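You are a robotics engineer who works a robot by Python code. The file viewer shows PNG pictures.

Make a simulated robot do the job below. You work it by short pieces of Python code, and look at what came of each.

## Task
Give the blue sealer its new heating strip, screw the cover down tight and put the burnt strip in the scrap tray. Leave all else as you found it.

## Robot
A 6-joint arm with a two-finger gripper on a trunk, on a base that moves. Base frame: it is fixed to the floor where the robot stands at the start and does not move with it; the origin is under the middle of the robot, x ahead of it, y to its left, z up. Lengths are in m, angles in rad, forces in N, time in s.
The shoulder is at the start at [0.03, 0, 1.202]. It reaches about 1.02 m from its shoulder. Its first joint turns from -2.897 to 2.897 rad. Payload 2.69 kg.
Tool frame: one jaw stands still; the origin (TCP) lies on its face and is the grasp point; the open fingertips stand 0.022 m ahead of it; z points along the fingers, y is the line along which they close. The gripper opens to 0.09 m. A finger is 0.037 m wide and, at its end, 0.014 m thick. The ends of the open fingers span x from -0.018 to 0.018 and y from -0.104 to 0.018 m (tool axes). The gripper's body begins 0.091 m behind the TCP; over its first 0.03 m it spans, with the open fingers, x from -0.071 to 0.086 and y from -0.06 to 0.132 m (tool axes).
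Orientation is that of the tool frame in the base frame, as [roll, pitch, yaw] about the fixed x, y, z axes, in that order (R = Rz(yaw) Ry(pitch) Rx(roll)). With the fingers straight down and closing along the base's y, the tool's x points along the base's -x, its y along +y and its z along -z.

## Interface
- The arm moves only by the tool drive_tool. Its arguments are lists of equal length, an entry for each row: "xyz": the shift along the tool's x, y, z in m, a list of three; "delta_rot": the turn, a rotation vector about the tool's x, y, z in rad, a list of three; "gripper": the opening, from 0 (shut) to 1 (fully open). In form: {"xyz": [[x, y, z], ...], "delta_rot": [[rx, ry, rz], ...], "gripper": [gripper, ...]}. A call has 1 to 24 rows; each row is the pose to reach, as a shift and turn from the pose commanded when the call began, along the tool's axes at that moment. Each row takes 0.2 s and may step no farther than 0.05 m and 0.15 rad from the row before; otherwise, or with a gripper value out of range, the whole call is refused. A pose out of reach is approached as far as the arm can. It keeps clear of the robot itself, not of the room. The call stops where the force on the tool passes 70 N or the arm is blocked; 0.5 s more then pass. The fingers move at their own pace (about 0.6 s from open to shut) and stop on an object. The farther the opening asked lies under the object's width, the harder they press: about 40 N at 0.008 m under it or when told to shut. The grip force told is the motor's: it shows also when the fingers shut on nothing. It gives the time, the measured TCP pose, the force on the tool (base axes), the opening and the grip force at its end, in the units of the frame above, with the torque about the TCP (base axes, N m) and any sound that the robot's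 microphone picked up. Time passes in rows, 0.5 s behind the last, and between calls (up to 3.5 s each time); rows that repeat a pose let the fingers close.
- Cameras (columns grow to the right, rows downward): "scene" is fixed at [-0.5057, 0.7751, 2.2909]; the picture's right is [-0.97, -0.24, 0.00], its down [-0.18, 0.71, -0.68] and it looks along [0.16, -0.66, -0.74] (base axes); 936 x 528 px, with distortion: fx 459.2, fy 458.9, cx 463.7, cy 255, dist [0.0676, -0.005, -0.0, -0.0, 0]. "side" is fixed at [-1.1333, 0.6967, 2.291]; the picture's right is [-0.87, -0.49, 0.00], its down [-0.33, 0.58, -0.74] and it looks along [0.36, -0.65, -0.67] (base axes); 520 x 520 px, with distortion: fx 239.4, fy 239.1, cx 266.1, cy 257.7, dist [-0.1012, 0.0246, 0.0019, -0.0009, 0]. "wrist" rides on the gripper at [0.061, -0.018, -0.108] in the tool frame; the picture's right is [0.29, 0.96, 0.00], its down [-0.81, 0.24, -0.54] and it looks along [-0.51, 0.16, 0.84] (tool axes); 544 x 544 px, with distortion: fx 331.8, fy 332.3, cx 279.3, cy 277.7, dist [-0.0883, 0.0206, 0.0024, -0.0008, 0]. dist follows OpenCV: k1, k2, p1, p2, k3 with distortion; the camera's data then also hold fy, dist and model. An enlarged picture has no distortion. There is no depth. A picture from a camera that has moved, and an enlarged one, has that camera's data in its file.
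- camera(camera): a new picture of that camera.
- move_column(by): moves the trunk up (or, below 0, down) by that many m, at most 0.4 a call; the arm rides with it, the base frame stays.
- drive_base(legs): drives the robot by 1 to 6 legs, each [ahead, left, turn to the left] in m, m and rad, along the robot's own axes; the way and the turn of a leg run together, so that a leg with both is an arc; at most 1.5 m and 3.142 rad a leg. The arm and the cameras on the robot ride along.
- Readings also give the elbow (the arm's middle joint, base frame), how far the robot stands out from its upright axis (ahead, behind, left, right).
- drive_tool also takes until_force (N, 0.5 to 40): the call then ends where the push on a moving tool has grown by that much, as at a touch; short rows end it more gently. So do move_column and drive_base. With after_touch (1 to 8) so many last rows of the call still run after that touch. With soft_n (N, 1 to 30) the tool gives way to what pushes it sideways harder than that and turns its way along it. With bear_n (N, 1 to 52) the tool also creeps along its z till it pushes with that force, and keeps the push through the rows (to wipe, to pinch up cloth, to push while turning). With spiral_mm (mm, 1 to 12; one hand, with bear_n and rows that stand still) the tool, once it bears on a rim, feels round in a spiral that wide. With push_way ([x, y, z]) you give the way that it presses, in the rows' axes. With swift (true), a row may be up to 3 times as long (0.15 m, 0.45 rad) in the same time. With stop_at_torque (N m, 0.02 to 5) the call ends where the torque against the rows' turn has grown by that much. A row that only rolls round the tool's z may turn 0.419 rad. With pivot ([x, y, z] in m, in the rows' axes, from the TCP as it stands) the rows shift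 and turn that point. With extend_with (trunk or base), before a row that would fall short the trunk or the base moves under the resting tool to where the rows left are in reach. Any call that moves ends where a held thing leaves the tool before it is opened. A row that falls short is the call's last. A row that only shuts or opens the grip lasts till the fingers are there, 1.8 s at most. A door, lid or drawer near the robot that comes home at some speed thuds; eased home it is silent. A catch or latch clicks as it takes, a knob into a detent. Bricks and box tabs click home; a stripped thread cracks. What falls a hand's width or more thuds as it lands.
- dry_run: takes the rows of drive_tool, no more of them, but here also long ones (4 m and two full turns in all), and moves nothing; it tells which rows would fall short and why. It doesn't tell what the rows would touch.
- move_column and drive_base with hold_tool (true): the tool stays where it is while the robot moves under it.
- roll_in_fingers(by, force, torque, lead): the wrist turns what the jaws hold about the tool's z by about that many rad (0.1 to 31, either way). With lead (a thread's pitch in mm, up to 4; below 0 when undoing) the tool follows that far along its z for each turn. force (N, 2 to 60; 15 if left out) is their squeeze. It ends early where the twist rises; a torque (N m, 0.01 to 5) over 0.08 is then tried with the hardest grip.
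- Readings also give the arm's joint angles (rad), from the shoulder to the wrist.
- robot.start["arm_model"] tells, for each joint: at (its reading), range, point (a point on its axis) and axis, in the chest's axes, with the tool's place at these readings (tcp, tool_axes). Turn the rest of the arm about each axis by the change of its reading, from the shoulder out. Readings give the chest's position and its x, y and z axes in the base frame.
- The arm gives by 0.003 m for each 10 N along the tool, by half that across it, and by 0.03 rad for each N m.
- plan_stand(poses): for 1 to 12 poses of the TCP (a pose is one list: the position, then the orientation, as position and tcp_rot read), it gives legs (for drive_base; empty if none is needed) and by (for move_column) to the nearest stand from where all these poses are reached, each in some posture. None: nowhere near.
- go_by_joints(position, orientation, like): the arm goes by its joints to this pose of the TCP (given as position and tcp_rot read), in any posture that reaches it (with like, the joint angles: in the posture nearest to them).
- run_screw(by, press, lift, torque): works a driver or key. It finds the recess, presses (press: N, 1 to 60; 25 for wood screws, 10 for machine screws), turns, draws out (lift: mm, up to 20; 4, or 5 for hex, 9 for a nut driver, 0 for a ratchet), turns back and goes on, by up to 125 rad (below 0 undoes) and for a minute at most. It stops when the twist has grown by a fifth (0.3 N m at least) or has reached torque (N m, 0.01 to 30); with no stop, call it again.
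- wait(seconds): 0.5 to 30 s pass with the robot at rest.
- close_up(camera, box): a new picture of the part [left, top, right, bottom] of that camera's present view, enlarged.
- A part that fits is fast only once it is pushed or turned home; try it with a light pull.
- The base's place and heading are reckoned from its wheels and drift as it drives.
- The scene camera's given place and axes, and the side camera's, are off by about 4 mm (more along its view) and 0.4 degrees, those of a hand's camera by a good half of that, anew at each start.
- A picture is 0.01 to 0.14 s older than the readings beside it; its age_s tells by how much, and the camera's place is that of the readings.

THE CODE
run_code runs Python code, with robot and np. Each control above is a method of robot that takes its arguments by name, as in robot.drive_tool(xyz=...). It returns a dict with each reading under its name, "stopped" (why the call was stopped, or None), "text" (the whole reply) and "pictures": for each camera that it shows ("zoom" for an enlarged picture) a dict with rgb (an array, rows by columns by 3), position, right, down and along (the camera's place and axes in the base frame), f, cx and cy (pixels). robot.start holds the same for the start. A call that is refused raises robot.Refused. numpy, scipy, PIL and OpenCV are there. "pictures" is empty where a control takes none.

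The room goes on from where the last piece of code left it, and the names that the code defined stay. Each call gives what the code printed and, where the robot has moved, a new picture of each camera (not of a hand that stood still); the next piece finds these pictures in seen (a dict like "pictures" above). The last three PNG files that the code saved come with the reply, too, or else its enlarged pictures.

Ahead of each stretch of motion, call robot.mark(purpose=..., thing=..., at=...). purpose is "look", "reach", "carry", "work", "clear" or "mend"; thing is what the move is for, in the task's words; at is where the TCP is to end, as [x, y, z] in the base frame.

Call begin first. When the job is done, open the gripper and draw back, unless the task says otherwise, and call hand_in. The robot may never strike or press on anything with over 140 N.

Request:
begin()

```text
The code runs in /workdir/runs/start0.
clock: 0.0
position: [0.2381, -0.4095, 1.0211]
tcp_rot: [3.141, -0.001, 3.141]
ft_force: [0.3, -0.3, 1.1]
torque: [0.02, -0.01, -0.01]
gripper_width: 0.0897
grip_force: 0.2
joint angles: [1.101, 0.457, 0.0, 2.089, 0.0, 0.593, -1.101]
elbow: [0.1246, -0.1912, 1.5469]
trunk travel left (down, up): [-0.27, 0.27]
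robot x, y, heading: [-0.0035, 0.0012, -0.006]
stands out: [0.322, 0.27, 0.27, 0.517]
chest position: [0.0015, -0.0025, 1.2004]
chest axes: [[1.0, 0.0, -0.0015], [0.0, 1.0, 0.0021], [0.0015, -0.0021, 1.0]]
at 0 s; pictures: scene, wrist, side
```

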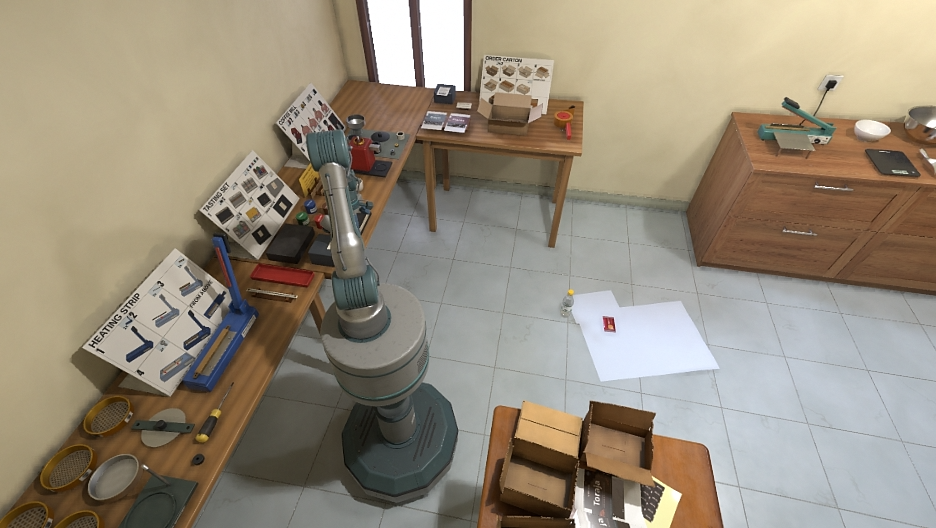

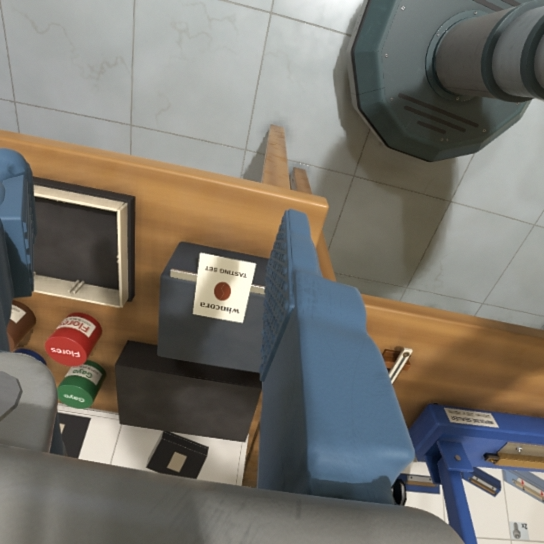

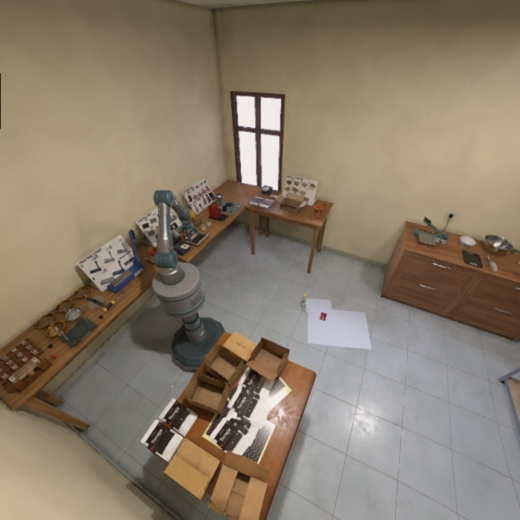

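```python
from PIL import Image
import json
def save(p,name):
    Image.fromarray(p['rgb']).save(name)
print(robot.start.keys())
print(robot.start['arm_model'])
r=robot.close_up(camera='scene',box=[75,235,245,405]); save(r['pictures']['zoom'],'a.png'); print(r['text'])
r=robot.close_up(camera='scene',box=[170,230,330,400]); save(r['pictures']['zoom'],'b.png')
r=robot.close_up(camera='scene',box=[130,350,280,500]); save(r['pictures']['zoom'],'c.png')
print({k:v for k,v in r['pictures']['zoom'].items() if k!='rgb'})
```

```text
dict_keys(['stopped', 'text', 'clock', 'position', 'tcp_rot', 'ft_force', 'torque', 'gripper_width', 'grip_force', 'joint angles', 'elbow', 'trunk travel left (down, up)', 'robot x, y, heading', 'stands out', 'chest position', 'chest axes', 'pictures', 'arm_model'])
{'at': [1.10148, 0.45675, 0.0, 2.08951, -0.00017, 0.59394, -1.1013], 'range': [[-2.86234, 2.86234], [-1.46608, 2.05949], [0.0, 0.0], [0.03491, 2.56563], [-2.86234, 2.86234], [-2.00713, 2.00713], [-3.00197, 3.00197]], 'point': [[0.0285, 0.0022, -0.1724], [0.0282, 0.0026, 0.0007], [0.0523, -0.045, 0.1101], [0.1247, -0.1878, 0.3479], [0.17, -0.2771, 0.2711], [0.2349, -0.4049, 0.0607], [0.235, -0.4052, -0.0093]], 'axis': [[0.0015, -0.0021, -1.0], [0.8919, 0.4523, 0.0003], [0.0, 0.0, 0.0], [0.8919, 0.4523, 0.0003], [0.2549, -0.502, -0.8265], [0.8918, 0.4525, 0.0002], [0.002, -0.0034, -1.0]], 'slides': [False, False, False, False, False, False, False], 'tcp': [0.2353, -0.4057, -0.1773], 'tool_axes': [[-1.0, 0.0, -0.002], [0.0, 1.0, -0.0034], [0.002, -0.0034, -1.0]]}
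3.15 times; it has an f, cx and cy of its own
{'position': array([-0.5057,  0.7751,  2.2909]), 'right': array([-0.9702, -0.2425,  0.    ]), 'down': array([-0.1786,  0.7146, -0.6764]), 'along': array([ 0.164 , -0.6562, -0.7366]), 'f': 1645.5, 'cx': 1366.2, 'cy': -329.2, 'age_s': 0.127}
at 0 s; pictures: a.png, b.png, c.png
```

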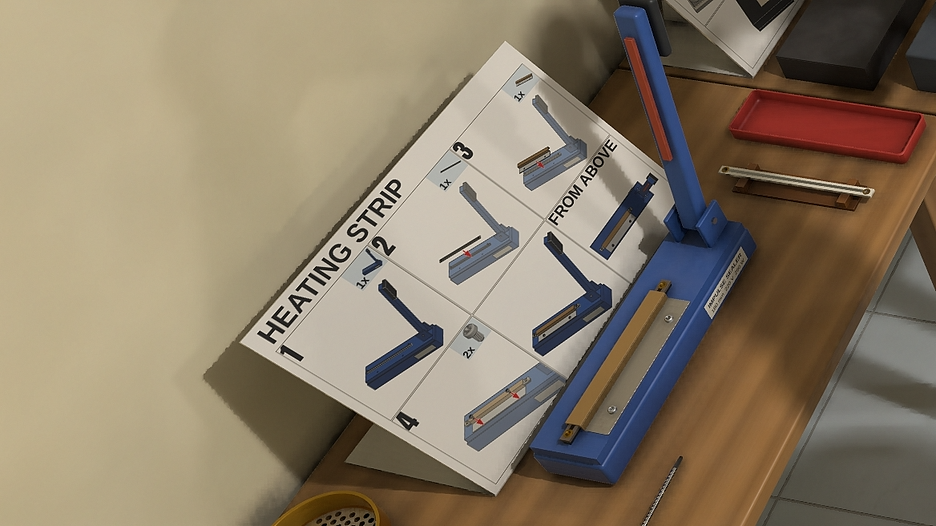

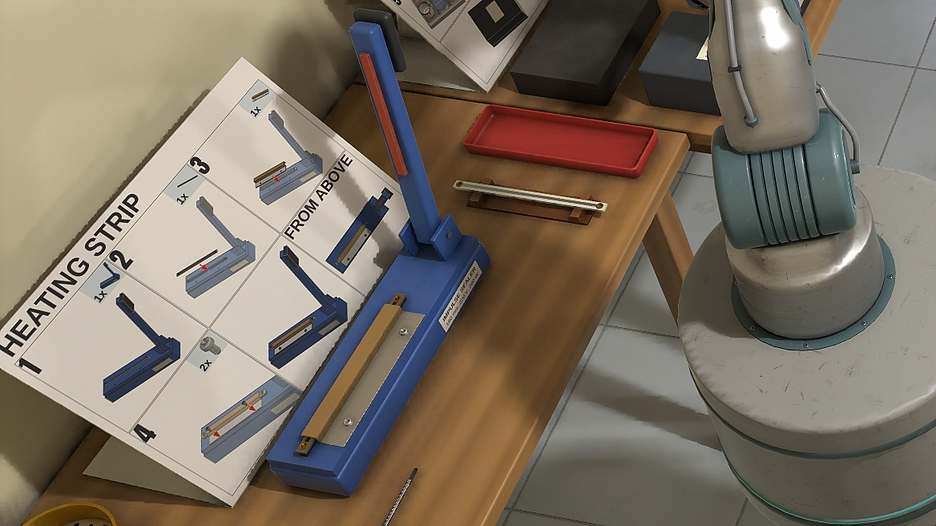

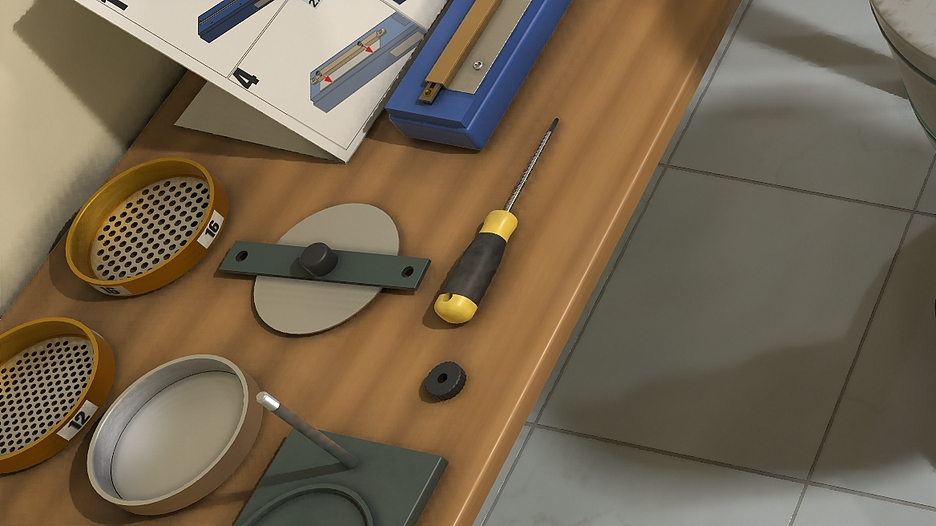

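```python
Z={}
def zoom(cam,box,name):
    r=robot.close_up(camera=cam,box=box); p=r['pictures']['zoom']; save(p,name+'.png'); Z[name]=p; print(name,r['text'],p['rgb'].shape); return p
zoom('scene',[165,315,265,395],'s1')
zoom('scene',[125,300,215,390],'s2')
zoom('scene',[140,250,230,340],'s3')
```

```text
s1 6.64 times; it has an f, cx and cy of its own (526, 936, 3)
s2 5.95 times; it has an f, cx and cy of its own (526, 936, 3)
s3 5.95 times; it has an f, cx and cy of its own (526, 936, 3)
at 0 s; pictures: s1.png, s2.png, s3.png
```

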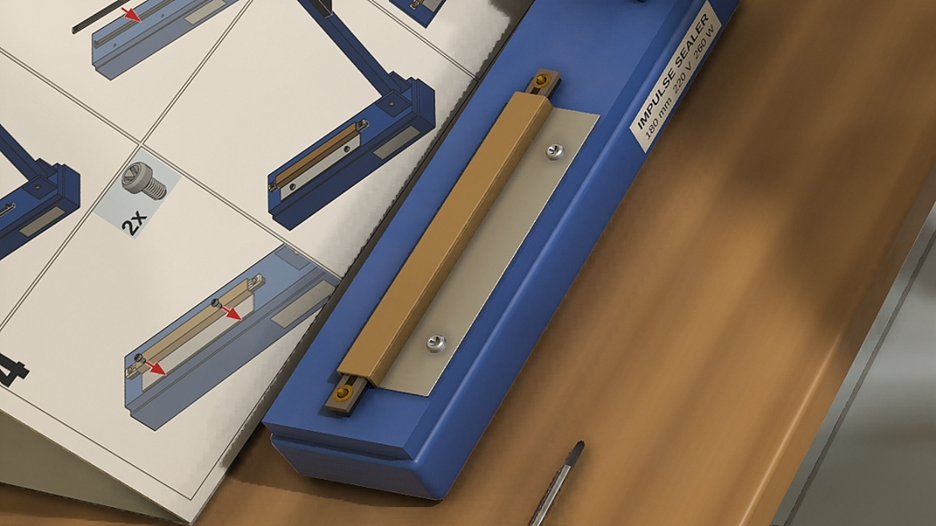

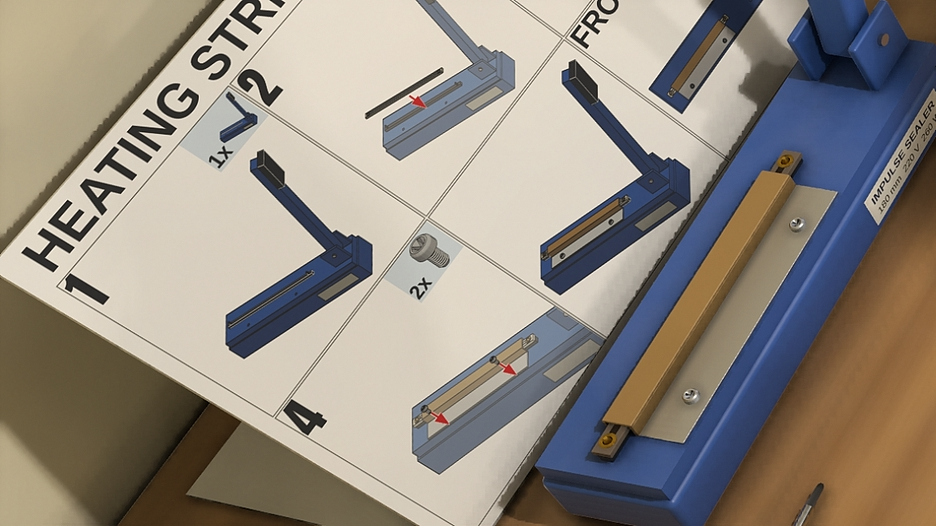

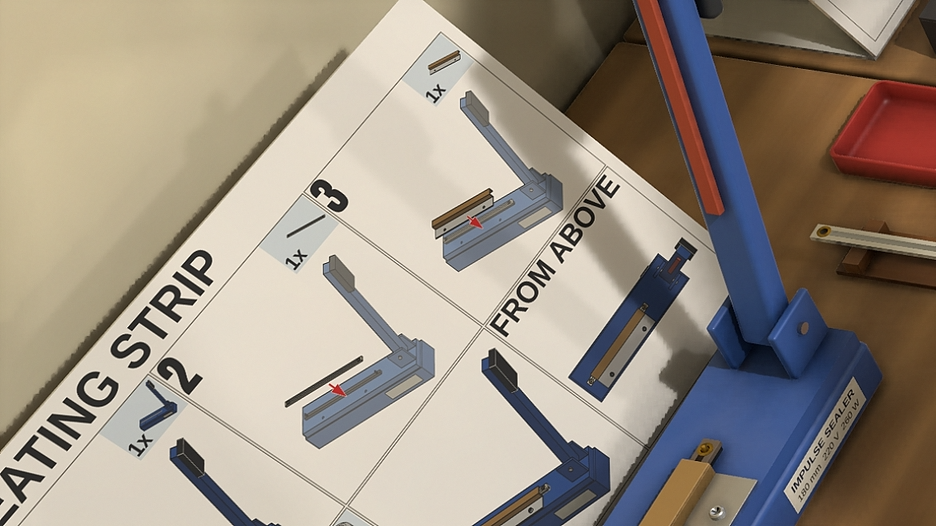

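```python
zoom('scene',[235,255,325,310],'s4')
zoom('wrist',[364,330,544,510],'w1')
zoom('side',[75,225,175,325],'d1')
```

```text
s4 9.61 times; it has an f, cx and cy of its own (526, 936, 3)
w1 2.69 times; it has an f, cx and cy of its own (544, 544, 3)
d1 4.67 times; it has an f, cx and cy of its own (520, 520, 3)
at 0 s; pictures: s4.png, w1.png, d1.png
```

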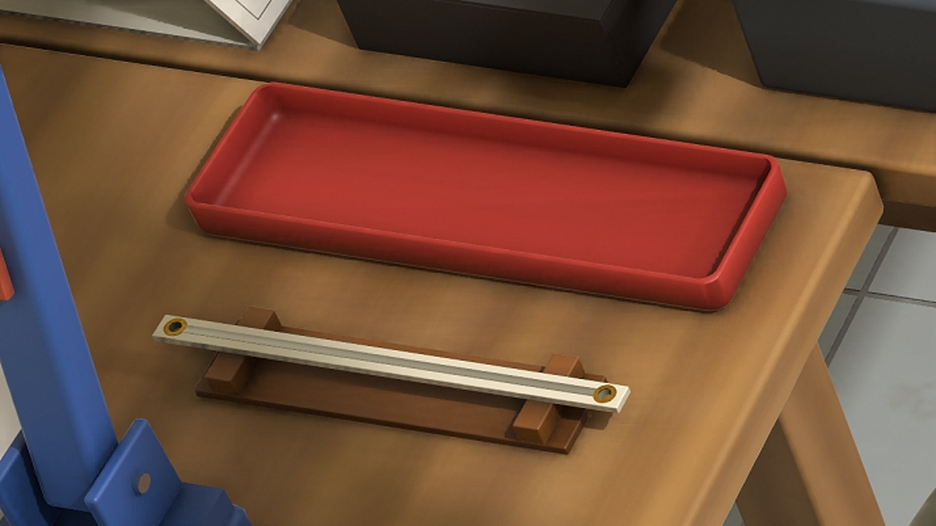

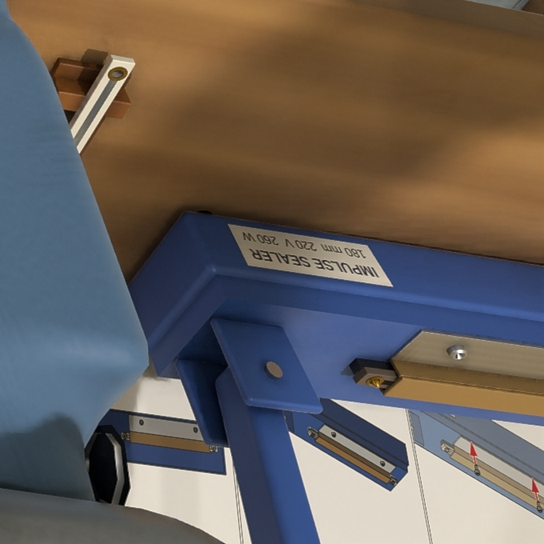

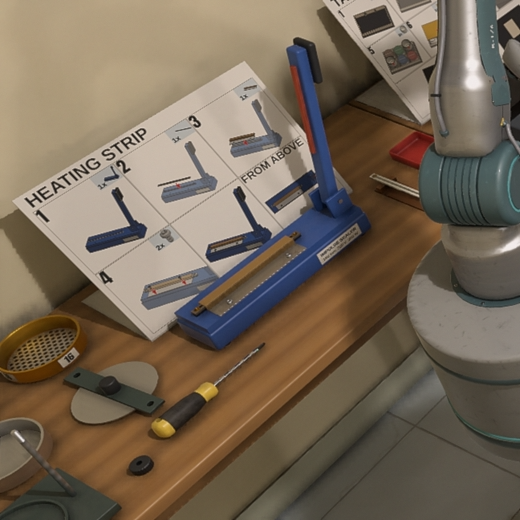

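```python
from scipy.spatial.transform import Rotation as Rot
np.set_printoptions(precision=4,suppress=True,linewidth=160)
def ray(p,u,v):
    d=np.array(p['along'])+np.array(p['right'])*(u-p['cx'])/p['f']+np.array(p['down'])*(v-p['cy'])/p['f']
    return np.array(p['position']),d/np.linalg.norm(d)
def tri(*obs):
    A=np.zeros((3,3));b=np.zeros(3);rs=[]
    for n,u,v in obs:
        o,d=ray(Z[n],u,v);M=np.eye(3)-np.outer(d,d);A+=M;b+=M@o;rs.append((o,M))
    x=np.linalg.solve(A,b)
    return x,[round(float(np.linalg.norm(M@(x-o))),4) for o,M in rs]
def onz(n,u,v,z):
    o,d=ray(Z[n],u,v);return o+d*(z-o[2])/d[2]
def proj(p,x):
    if isinstance(p,str):p=Z[p]
    q=np.array(x)-p['position'];w=q@p['along']
    return np.array([p['cx']+p['f']*(q@p['right'])/w,p['cy']+p['f']*(q@p['down'])/w])
print('screwA',tri(('s1',555,151),('w1',457,353)))
print('pinA',tri(('s1',541,79),('w1',375,381)))
print('eye',tri(('s4',604,394),('w1',118,73)))
zoom('scene',[175,375,255,450],'s5')
zoom('side',[95,280,145,330],'d2')
zoom('side',[105,255,150,300],'d3')
print({k:v for k,v in robot.start['pictures']['wrist'].items() if k!='rgb'})
print({k:v for k,v in Z['w1'].items() if k!='rgb'})
```

```text
screwA (array([0.5399, 0.0856, 0.8511]), [0.0054, 0.0054])
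pinA (array([0.5691, 0.0487, 0.8577]), [0.0049, 0.0049])
eye (array([ 0.4348, -0.1666,  0.806 ]), [0.0053, 0.0053])
s5 7.13 times; it has an f, cx and cy of its own (526, 936, 3)
d2 9.18 times; it has an f, cx and cy of its own (520, 520, 3)
d3 10.45 times; it has an f, cx and cy of its own (520, 520, 3)
{'position': array([ 0.1763, -0.4279,  1.1288]), 'right': array([-0.2864,  0.9581,  0.0033]), 'down': array([0.8096, 0.2401, 0.5357]), 'along': array([ 0.5124,  0.1561, -0.8444]), 'f': 331.8, 'cx': 279.3, 'cy': 277.7, 'fy': 332.3, 'dist': array([-0.0883,  0.0206,  0.0024, -0.0008,  0.    ]), 'model': 'radial', 'age_s': 0.045}
{'position': array([ 0.1763, -0.4279,  1.1288]), 'right': array([-0.2864,  0.9581,  0.0033]), 'down': array([0.8096, 0.2401, 0.5357]), 'along': array([ 0.5124,  0.1561, -0.8444]), 'f': 892.2, 'cx': -229.5, 'cy': -135.5, 'age_s': 0.045}
at 0 s; pictures: s5.png, d2.png, d3.png
```

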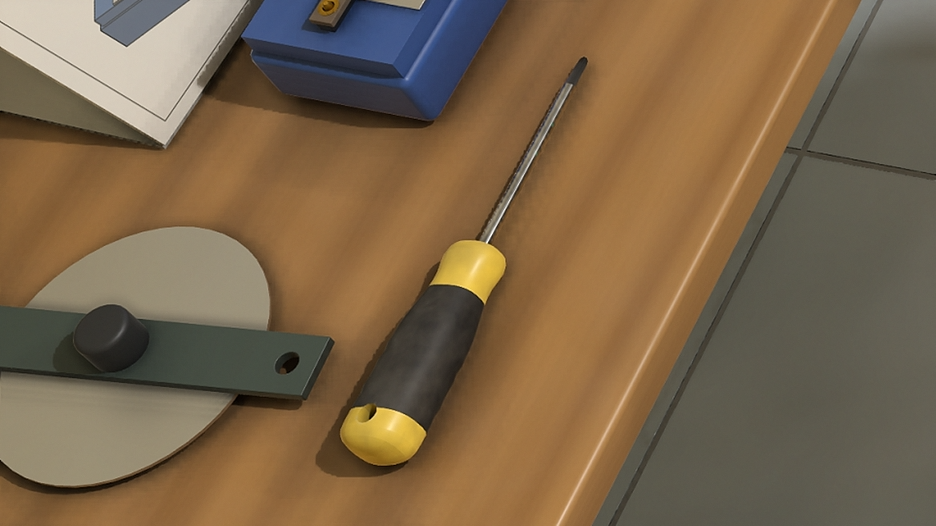

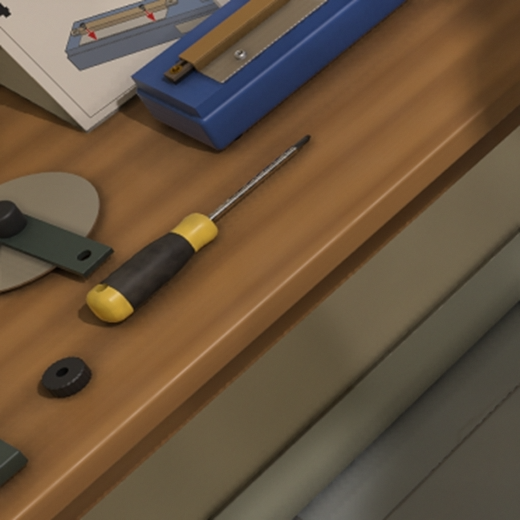

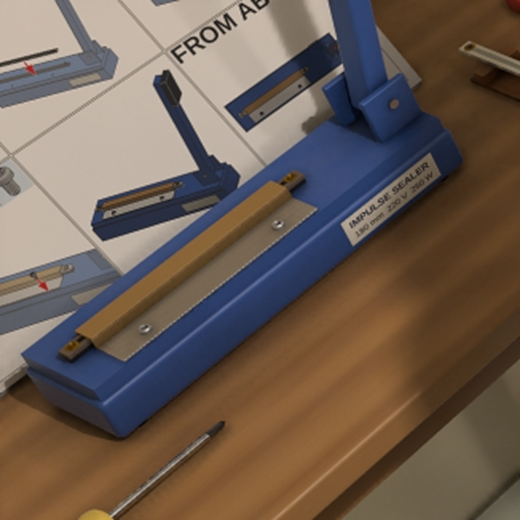

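```python
print('screwA',tri(('s1',555,151),('d3',279,225)))
print('screwB',tri(('s1',436,343),('d3',146,329)))
print('pinA',tri(('s1',541,79),('d3',292,178)))
print('pinB',tri(('s1',344,392),('d3',72,346)))
print('tip',tri(('s5',584,58),('d2',310,137)))
print('neck',tri(('s5',481,243),('d2',211,220)))
for z in (0.78,0.79,0.80):
    print(z,'edge',onz('s5',852,0,z),onz('s5',557,524,z),onz('s4',868,175,z),onz('s4',680,524,z))
    print(' tip',onz('s5',584,58,z+.012),'neck',onz('s5',481,243,z+.014),'end',onz('s5',374,455,z+.016), 'knob',onz('d2',66,373,z+.012))
    print(' tray',[onz('s4',u,v,z+.018) for u,v in [(262,82),(783,158),(720,288),(183,200)]])
    print(' eyes',onz('s4',604,394,z+.02),onz('s4',175,326,z+.02))
for n,(u,v) in dict(sA=(555,151),sB=(436,343),pA=(541,79),pB=(344,392),c1=(600,115),c2=(428,397)).items(): print(n,onz('s1',u,v,.853))
```

```text
screwA (array([0.4952, 0.1041, 0.9105]), [0.0113, 0.0113])
screwB (array([0.4866, 0.2209, 0.9128]), [0.0107, 0.0107])
pinA (array([0.526 , 0.0675, 0.914 ]), [0.0111, 0.0111])
pinB (array([0.5076, 0.26  , 0.9223]), [0.0102, 0.0102])
tip (array([0.4219, 0.2301, 0.8556]), [0.0103, 0.0103])
neck (array([0.4135, 0.3248, 0.8582]), [0.0098, 0.0098])
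0.78 edge [0.3531 0.1514 0.78  ] [0.3491 0.4203 0.78  ] [ 0.3894 -0.3214  0.78  ] [ 0.3811 -0.126   0.78  ]
 tip [0.4594 0.2173 0.792 ] neck [0.4516 0.3153 0.794 ] end [0.4386 0.4168 0.796 ] knob [0.4528 0.4479 0.792 ]
 tray [array([ 0.6684, -0.2926,  0.798 ]), array([ 0.4197, -0.3083,  0.798 ]), array([ 0.4126, -0.2338,  0.798 ]), array([ 0.6653, -0.2218,  0.798 ])]
 eyes [ 0.4323 -0.1679  0.8   ] [ 0.6287 -0.1565  0.8   ]
0.79 edge [0.3474 0.1555 0.79  ] [0.3434 0.4226 0.79  ] [ 0.3834 -0.3141  0.79  ] [ 0.3752 -0.12    0.79  ]
 tip [0.453  0.2211 0.802 ] neck [0.4452 0.3184 0.804 ] end [0.4323 0.4192 0.806 ] knob [0.4422 0.4495 0.802 ]
 tray [array([ 0.6606, -0.2854,  0.808 ]), array([ 0.4135, -0.301 ,  0.808 ]), array([ 0.4064, -0.227 ,  0.808 ]), array([ 0.6574, -0.2151,  0.808 ])]
 eyes [ 0.426  -0.1615  0.81  ] [ 0.6211 -0.1503  0.81  ]
0.8 edge [0.3418 0.1596 0.8   ] [0.3378 0.425  0.8   ] [ 0.3775 -0.3069  0.8   ] [ 0.3693 -0.1141  0.8   ]
 tip [0.4465 0.2248 0.812 ] neck [0.4388 0.3214 0.814 ] end [0.426  0.4216 0.816 ] knob [0.4316 0.4512 0.812 ]
 tray [array([ 0.6527, -0.2783,  0.818 ]), array([ 0.4073, -0.2938,  0.818 ]), array([ 0.4002, -0.2203,  0.818 ]), array([ 0.6496, -0.2085,  0.818 ])]
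 eyes [ 0.4197 -0.1552  0.82  ] [ 0.6134 -0.1441  0.82  ]
sA [0.5321 0.0892 0.853 ]
sB [0.5255 0.2088 0.853 ]
pA [0.5666 0.0491 0.853 ]
pB [0.5549 0.2453 0.853 ]
c1 [0.5211 0.0623 0.853 ]
c2 [0.5109 0.2372 0.853 ]
at 0 s; pictures: none, as the robot has not moved
```

```python
zoom('side',[165,205,215,255],'g1')
zoom('scene',[300,130,400,240],'g2')
zoom('wrist',[0,0,544,544],'g3')
```

```text
g1 9.99 times; it has an f, cx and cy of its own (520, 520, 3)
g2 4.81 times; it has an f, cx and cy of its own (526, 936, 3)
g3 0.91 times; it has an f, cx and cy of its own (544, 544, 3)
at 0 s; pictures: g1.png, g2.png, g3.png
```

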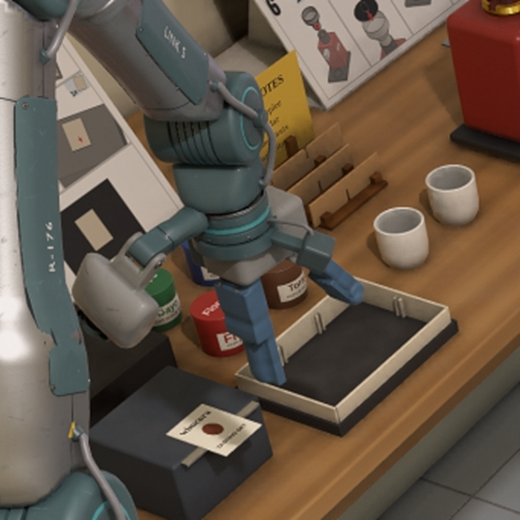

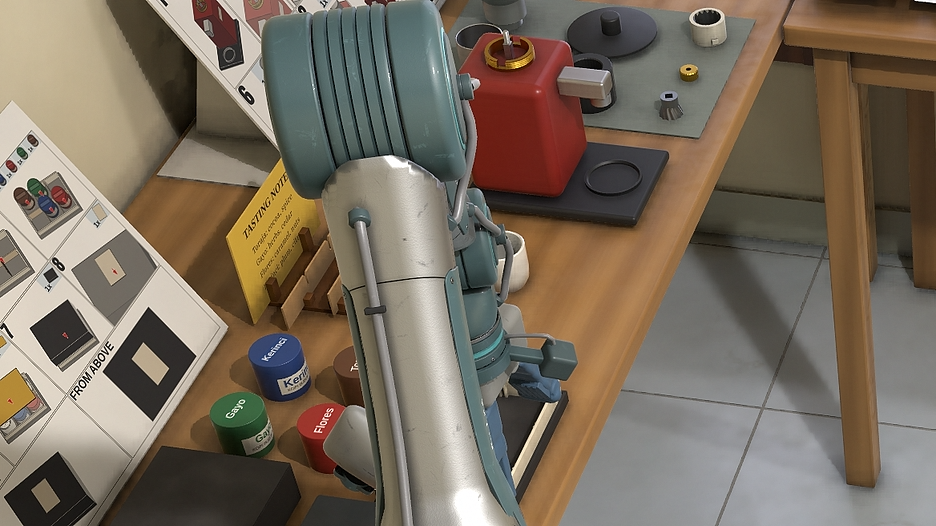

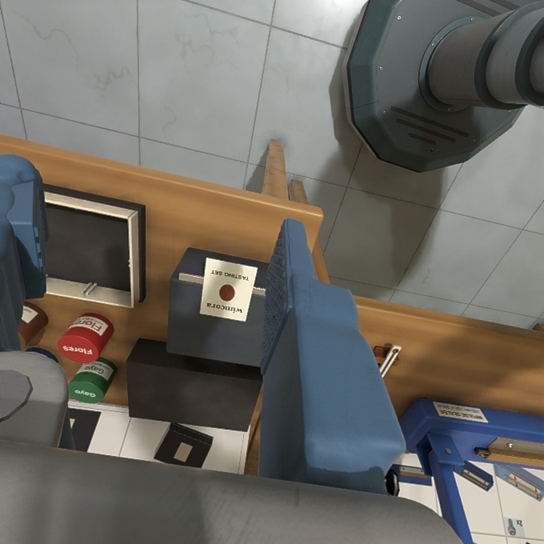

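```python
import cv2
st=robot.start
def Rof(s): return Rot.from_euler('xyz',s['tcp_rot']).as_matrix()
R0=Rof(st);P0=np.array(st['position'])
def overlay(n,pts,name=None,lines=(),up=1):
    im=np.ascontiguousarray(Z[n]['rgb'].copy())
    if up!=1: im=cv2.resize(im,None,fx=up,fy=up,interpolation=cv2.INTER_CUBIC)
    f=lambda x:tuple(int(round(a)) for a in (proj(n,x)+.5)*up-.5)
    for x in pts: cv2.circle(im,f(x),3,(255,0,0),1)
    for a,b in lines: cv2.line(im,f(a),f(b),(0,255,0),1)
    Image.fromarray(im).save((name or n+'_o')+'.png')
zoom('wrist',[200,180,420,400],'g4')
zoom('side',[182,226,204,246],'g5')
pts=[P0+R0@np.array(q) for q in [(0,0,0),(0,0,.022),(.018,0,.022),(-.018,0,.022),(.018,0,0),(-.018,0,0),(.018,0,-.03),(-.018,0,-.03),(0,-.09,0),(0,-0.09,.022),(0,0,-.091),(0,.132,-.091)]]
overlay('g4',pts,up=2);overlay('g5',pts,up=2);overlay('g3',pts,up=2)
```

```text
g4 2.41 times; it has an f, cx and cy of its own (544, 544, 3)
g5 14.03 times; it has an f, cx and cy of its own (520, 520, 3)
at 0 s; pictures: g4_o.png, g5_o.png, g3_o.png
```

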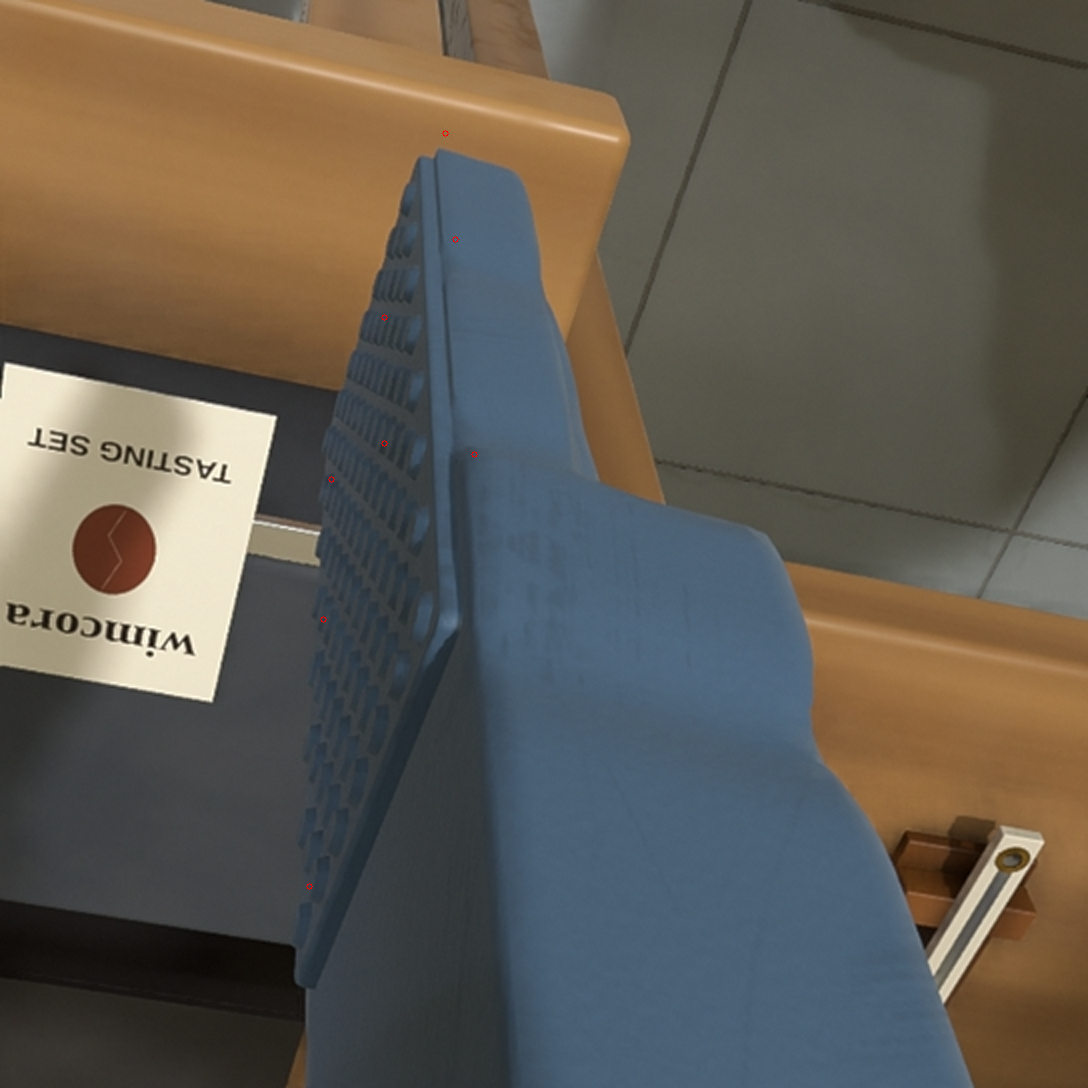

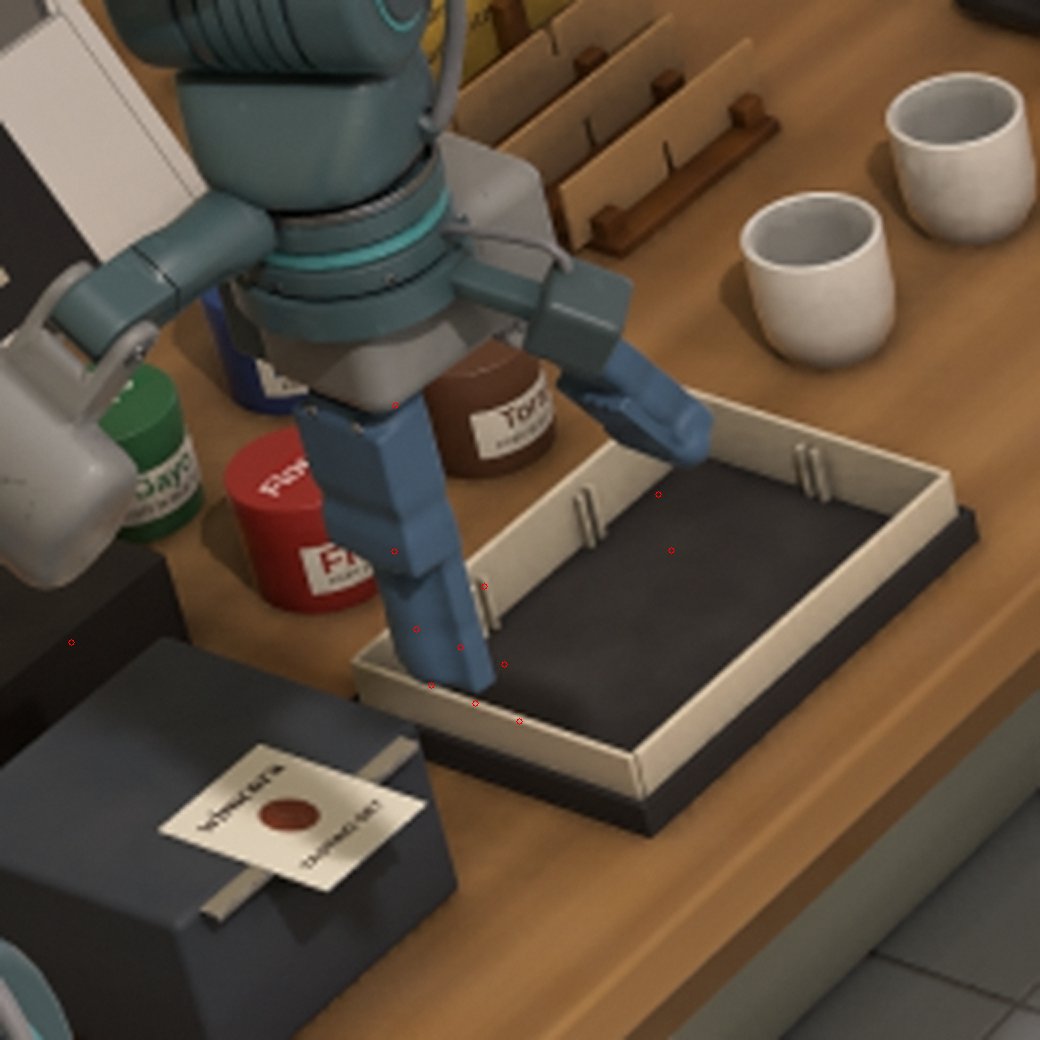

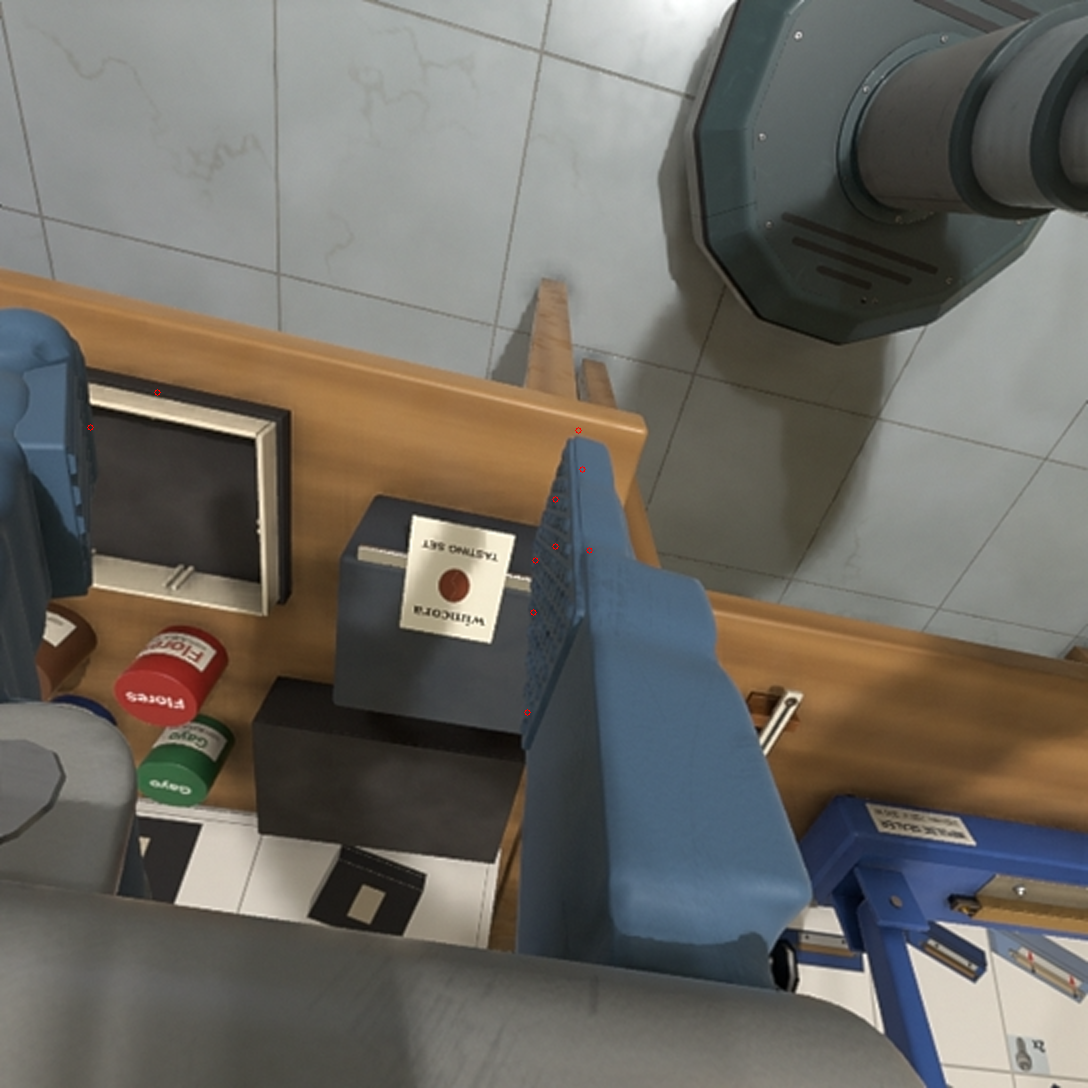

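```python
zoom('scene',[170,230,330,400],'b')
def onx(n,u,v,x):
    o,d=ray(Z[n],u,v);return o+d*(x-o[0])/d[0]
for nm,(u,v),x in [('hinge',(448,235),.55),('top',(352,28),.583),('top2',(381,24),.56),('handle',(392,13),.555),('handle lo',(405,68),.555),('red lo',(402,176),.57),('red hi',(365,54),.572)]:
    print(nm,onx('b',u,v,x))
print('hinge',tri(('b',448,235),('w1',274,369)))
print('card top',tri(('b',241,58),('d1',246,62)),'card foot',tri(('b',232,507),('d1',152,340)),onz('b',232,507,.79))
print('lever top',tri(('b',352,28),('d1',287,48)))
for q in [(('g2',338,412),('g1',80,258)),(('g2',557,358),('g1',316,245))]:
    x,e=tri(*q);print(R0.T@(x-P0),e)
x,e=tri(('g3',392,482),('g1',100,325));print('lens',R0.T@(x-P0),e)
x,e=tri(('g3',392,482),('g2',350,478));print('lens',R0.T@(x-P0),e)
```

```text
b 3.12 times; it has an f, cx and cy of its own (526, 936, 3)
hinge [ 0.55   -0.0413  0.8641]
top [ 0.583  -0.0932  1.1665]
top2 [ 0.56  -0.11   1.162]
handle [ 0.555  -0.1256  1.1653]
handle lo [ 0.555  -0.1062  1.0959]
red lo [ 0.57   -0.0431  0.9715]
red hi [ 0.572  -0.0826  1.1387]
hinge (array([ 0.549 , -0.039 ,  0.8741]), [0.0053, 0.0053])
card top (array([ 0.7497, -0.0866,  1.1011]), [0.0129, 0.0129]) card foot (array([0.5796, 0.3198, 0.865 ]), [0.0115, 0.0115]) [0.6325 0.3084 0.79  ]
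lever top (array([ 0.5409, -0.0676,  1.218 ]), [0.0112, 0.0112])
[-0.0203  0.1426 -0.1833] [0.0114, 0.0114]
[ 0.0918  0.0102 -0.1501] [0.014, 0.014]
lens [-0.0926  0.0827 -0.0475] [0.017, 0.017]
lens [-0.0777  0.0836 -0.0339] [0.0025, 0.0025]
at 0 s; pictures: b.png
```

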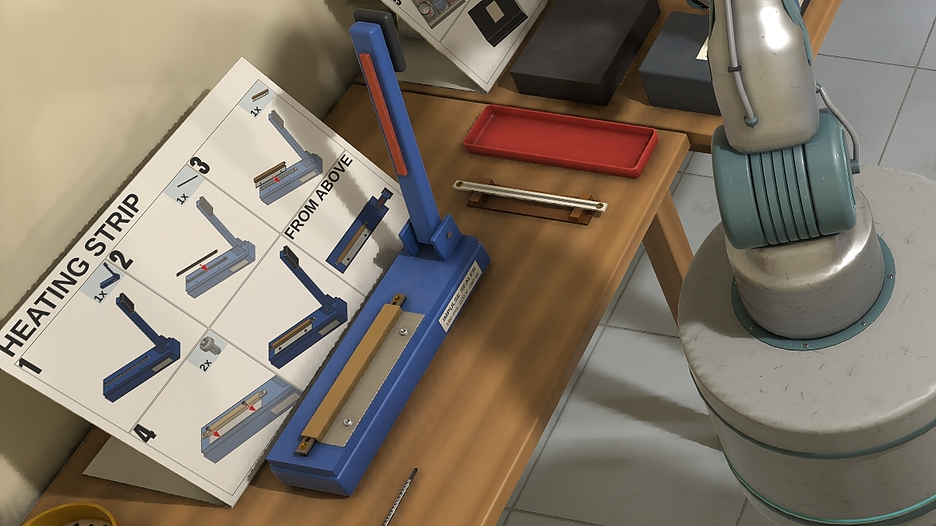

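```python
from scipy.spatial.transform import Slerp
from scipy.ndimage import gaussian_filter1d
S={'s':st}
def cur(): return np.array(S['s']['position']),Rof(S['s'])
CMD={'p':P0.copy(),'R':R0.copy()}
def resync(): CMD['p'],CMD['R']=cur()
def show(r):
    print('t',r['clock'],'pos',np.array(r['position']),'rot',np.array(r['tcp_rot']),'F',r['ft_force'],'T',r['torque'],'w',r['gripper_width'],'gf',r['grip_force'],'q',np.array(r['joint angles']),'stopped',r['stopped'])
    for k in r:
        if k not in st: print('  ',k,':',r[k])
def Rdown(a):  # tool x at heading a (deg), z down
    a=np.radians(a);x=np.array([np.cos(a),np.sin(a),0]);z=np.array([0,0,-1.]);return np.c_[x,np.cross(z,x),z]
G={'g':1.0}
def plan(wps,g=None,v=.04,w=.13,gat=(0,1),smooth=.04,hold=0):
    ps=[CMD['p']]+[np.array(p,float) for p,_ in wps];Rs=[CMD['R']]
    for _,R in wps: Rs.append(Rs[-1] if R is None else R)
    ro=Rot.from_matrix(np.array(Rs))
    L=[max(np.linalg.norm(ps[i+1]-ps[i])/v,(ro[i].inv()*ro[i+1]).magnitude()/w,1e-6) for i in range(len(wps))]
    T=np.r_[0,np.cumsum(L)];tot=T[-1]
    n=int(np.ceil(tot+1.0)) if tot>1 else 1
    sp=np.ones(n)
    if n>2: sp[0]=sp[-1]=.5
    t=np.cumsum(sp)/sp.sum()*tot;t[-1]=tot
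    sl=Slerp(T,ro);ps=np.array(ps)
    P=np.c_[[np.interp(t,T,ps[:,k]) for k in range(3)]].T
    if len(wps)>1 and smooth and n>2:
        Q=np.r_[[ps[0]],P];P[:-1]=(Q[:-2]+4*Q[1:-1]+Q[2:])/6
    RR=sl(np.clip(t,0,tot))
    g0=G['g'];g1=g0 if g is None else g
    gs=[g0 if ti/tot<gat[0] else g1 for ti in t]
    out=[(P[i],RR[i].as_matrix(),gs[i]) for i in range(n)]
    return out+[out[-1]]*hold
def rows(seq):
    p,R=CMD['p'],CMD['R']
    return dict(xyz=[(R.T@(a-p)).tolist() for a,_,_ in seq],delta_rot=[Rot.from_matrix(R.T@b).as_rotvec().tolist() for _,b,_ in seq],gripper=[float(c) for _,_,c in seq])
def run(seq,quiet=False,**kw):
    nch=int(np.ceil(len(seq)/24));m=int(np.ceil(len(seq)/nch))
    for i in range(0,len(seq),m):
        ch=seq[i:i+m];r=robot.drive_tool(**rows(ch),**kw);S['s']=r;G['g']=ch[-1][2]
        CMD['p'],CMD['R']=ch[-1][0].copy(),ch[-1][1].copy()
        if r['stopped'] or 'bear_n' in kw or 'soft_n' in kw:
            resync();print(r['text'][:400]);break
        if np.linalg.norm(cur()[0]-CMD['p'])>.012:
            print('OFF',cur()[0]-CMD['p'],r['text']);resync();r['stopped']='off';break
    if not quiet:
        show(r);print('  err',cur()[0]-CMD['p'],Rot.from_matrix(cur()[1]@CMD['R'].T).as_rotvec())
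    return r
def go(wps,g=None,v=.04,w=.13,gat=(0,1),hold=0,**kw): return run(plan(wps,g,v,w,gat,hold=hold),**kw)
def dry(wps):
    seq=[];R=CMD['R']
    for p,Rr in wps:
        R=R if Rr is None else Rr;seq.append((np.array(p,float),R,G['g']))
    print(robot.dry_run(**rows(seq))['text'])
def grip(g,n=1,**kw): return run([(CMD['p'],CMD['R'],g)]*n,**kw)
def zoom(cam,box,name,sv=True):
    r=robot.close_up(camera=cam,box=[int(round(b)) for b in box]); p=r['pictures']['zoom']; p['tcp']=cur(); p['cmd']=(CMD['p'].copy(),CMD['R'].copy());p['cam']=cam
    if sv: save(p,name+'.png')
    Z[name]=p; return p
for n in ('w1','g3','g4'): Z[n]['tcp']=(P0,R0);Z[n]['cmd']=(P0,R0);Z[n]['cam']='wrist'
def Rhor(a,tilt=0):
    a=np.radians(a);t=np.radians(tilt);z=np.array([np.cos(a)*np.cos(t),np.sin(a)*np.cos(t),-np.sin(t)]);x=np.array([np.cos(a)*np.sin(t),np.sin(a)*np.sin(t),np.cos(t)]);return np.c_[x,np.cross(z,x),z]
dry([((.40,-.12,1.02),Rdown(180)),((.43,.2,.98),Rdown(180)),((.42,.38,.9),Rdown(-84)),((.42,.38,.813),None),((.36,.33,.813),Rdown(-45)),((.36,.33,.88),None),((.30,.39,.85),Rhor(-45,30)),((.30,.39,.81),Rhor(-45)),((.34,.35,.81),Rhor(-45)),((.36,.33,.95),Rhor(-45,10)),((.51,.2,1.06),Rdown(-45))])
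robot.mark(purpose='reach',thing='screwdriver',at=[.42,.38,.815])
r=go([((.39,-.15,1.02),Rdown(180)),((.44,.21,.97),Rdown(180))])
zoom('wrist',[0,0,544,544],'v1')
```

```text
every row is in reach
t 4.8 pos [0.4394 0.2121 0.9685] rot [ 3.141 -0.001  3.141] F [-0.2, -0.7, 0.2] T [-0.03, -0.04, -0.02] w 0.0897 gf 0.0 q [-0.478  0.564  0.     2.101  0.002  0.476  0.476] stopped None
   joints allow a turn about the tool's z of : [2.443, -3.491]
  err [-0.0006  0.0021 -0.0015] [ 0.0006  0.001  -0.0006]
at 5 s; pictures: scene, wrist, side, v1.png
```

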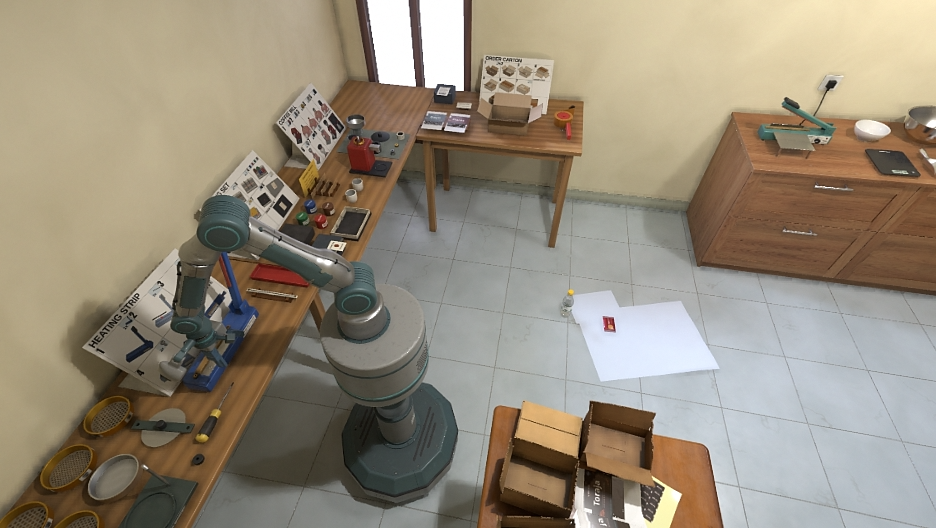

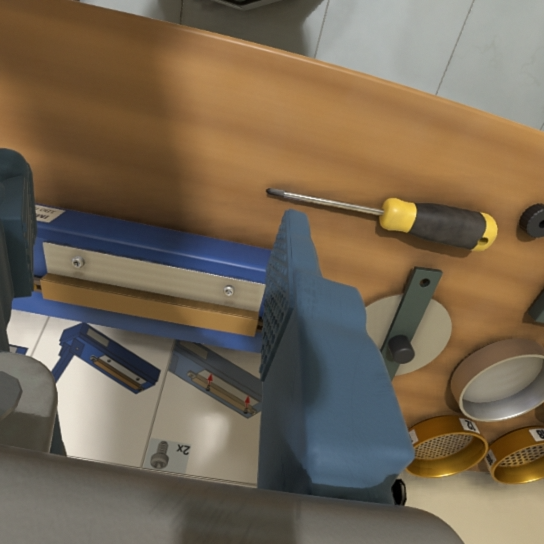

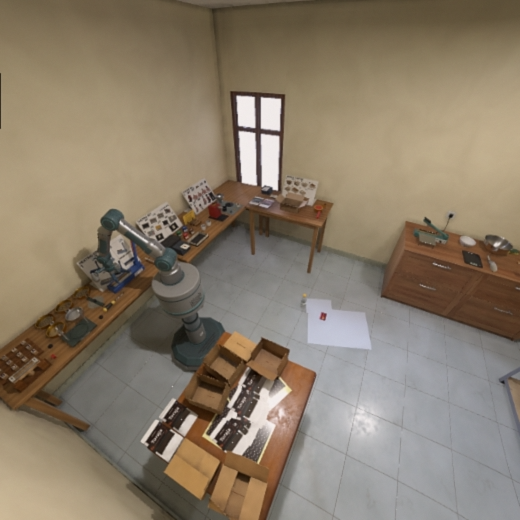

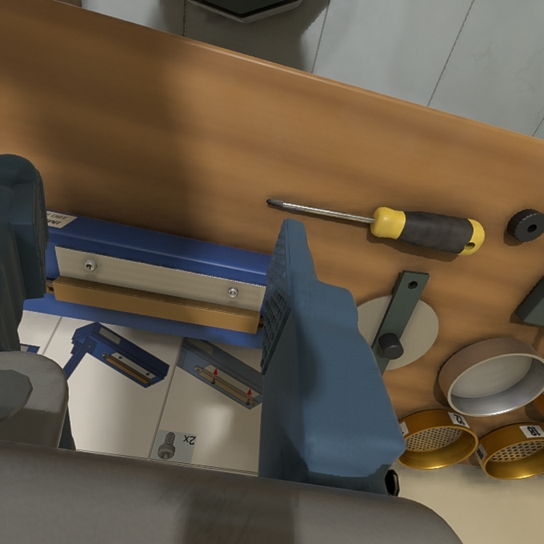

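```python
zoom('wrist',[25,215,125,315],'v1a');zoom('wrist',[180,250,280,350],'v1b');zoom('wrist',[255,100,515,360],'v1c')
```

```text
at 5 s; pictures: v1a.png, v1b.png, v1c.png
```

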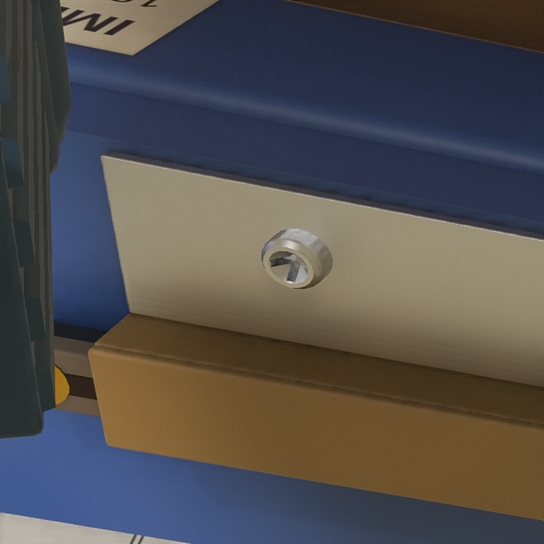

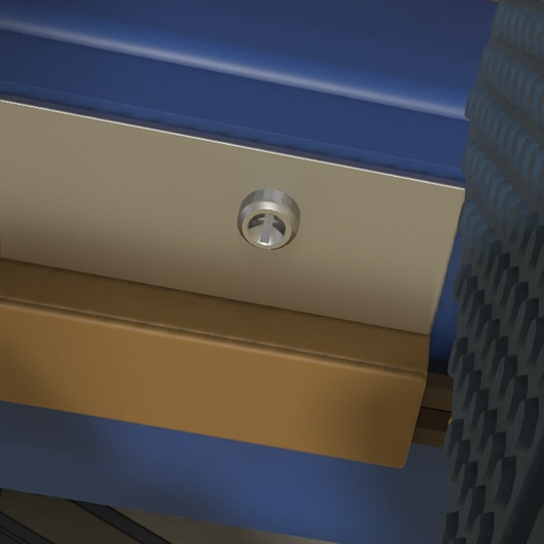

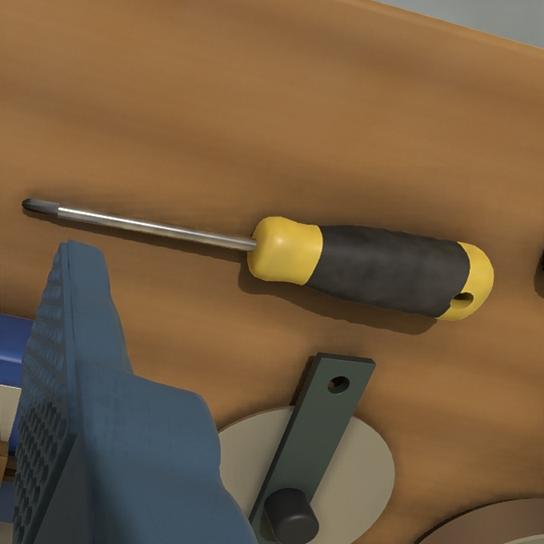

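```python
zoom('wrist',[130,325,280,475],'v1d');zoom('scene',[150,300,250,400],'h1');zoom('side',[85,250,135,300],'h2')
```

```text
at 5 s; pictures: v1d.png, h1.png, h2.png
```

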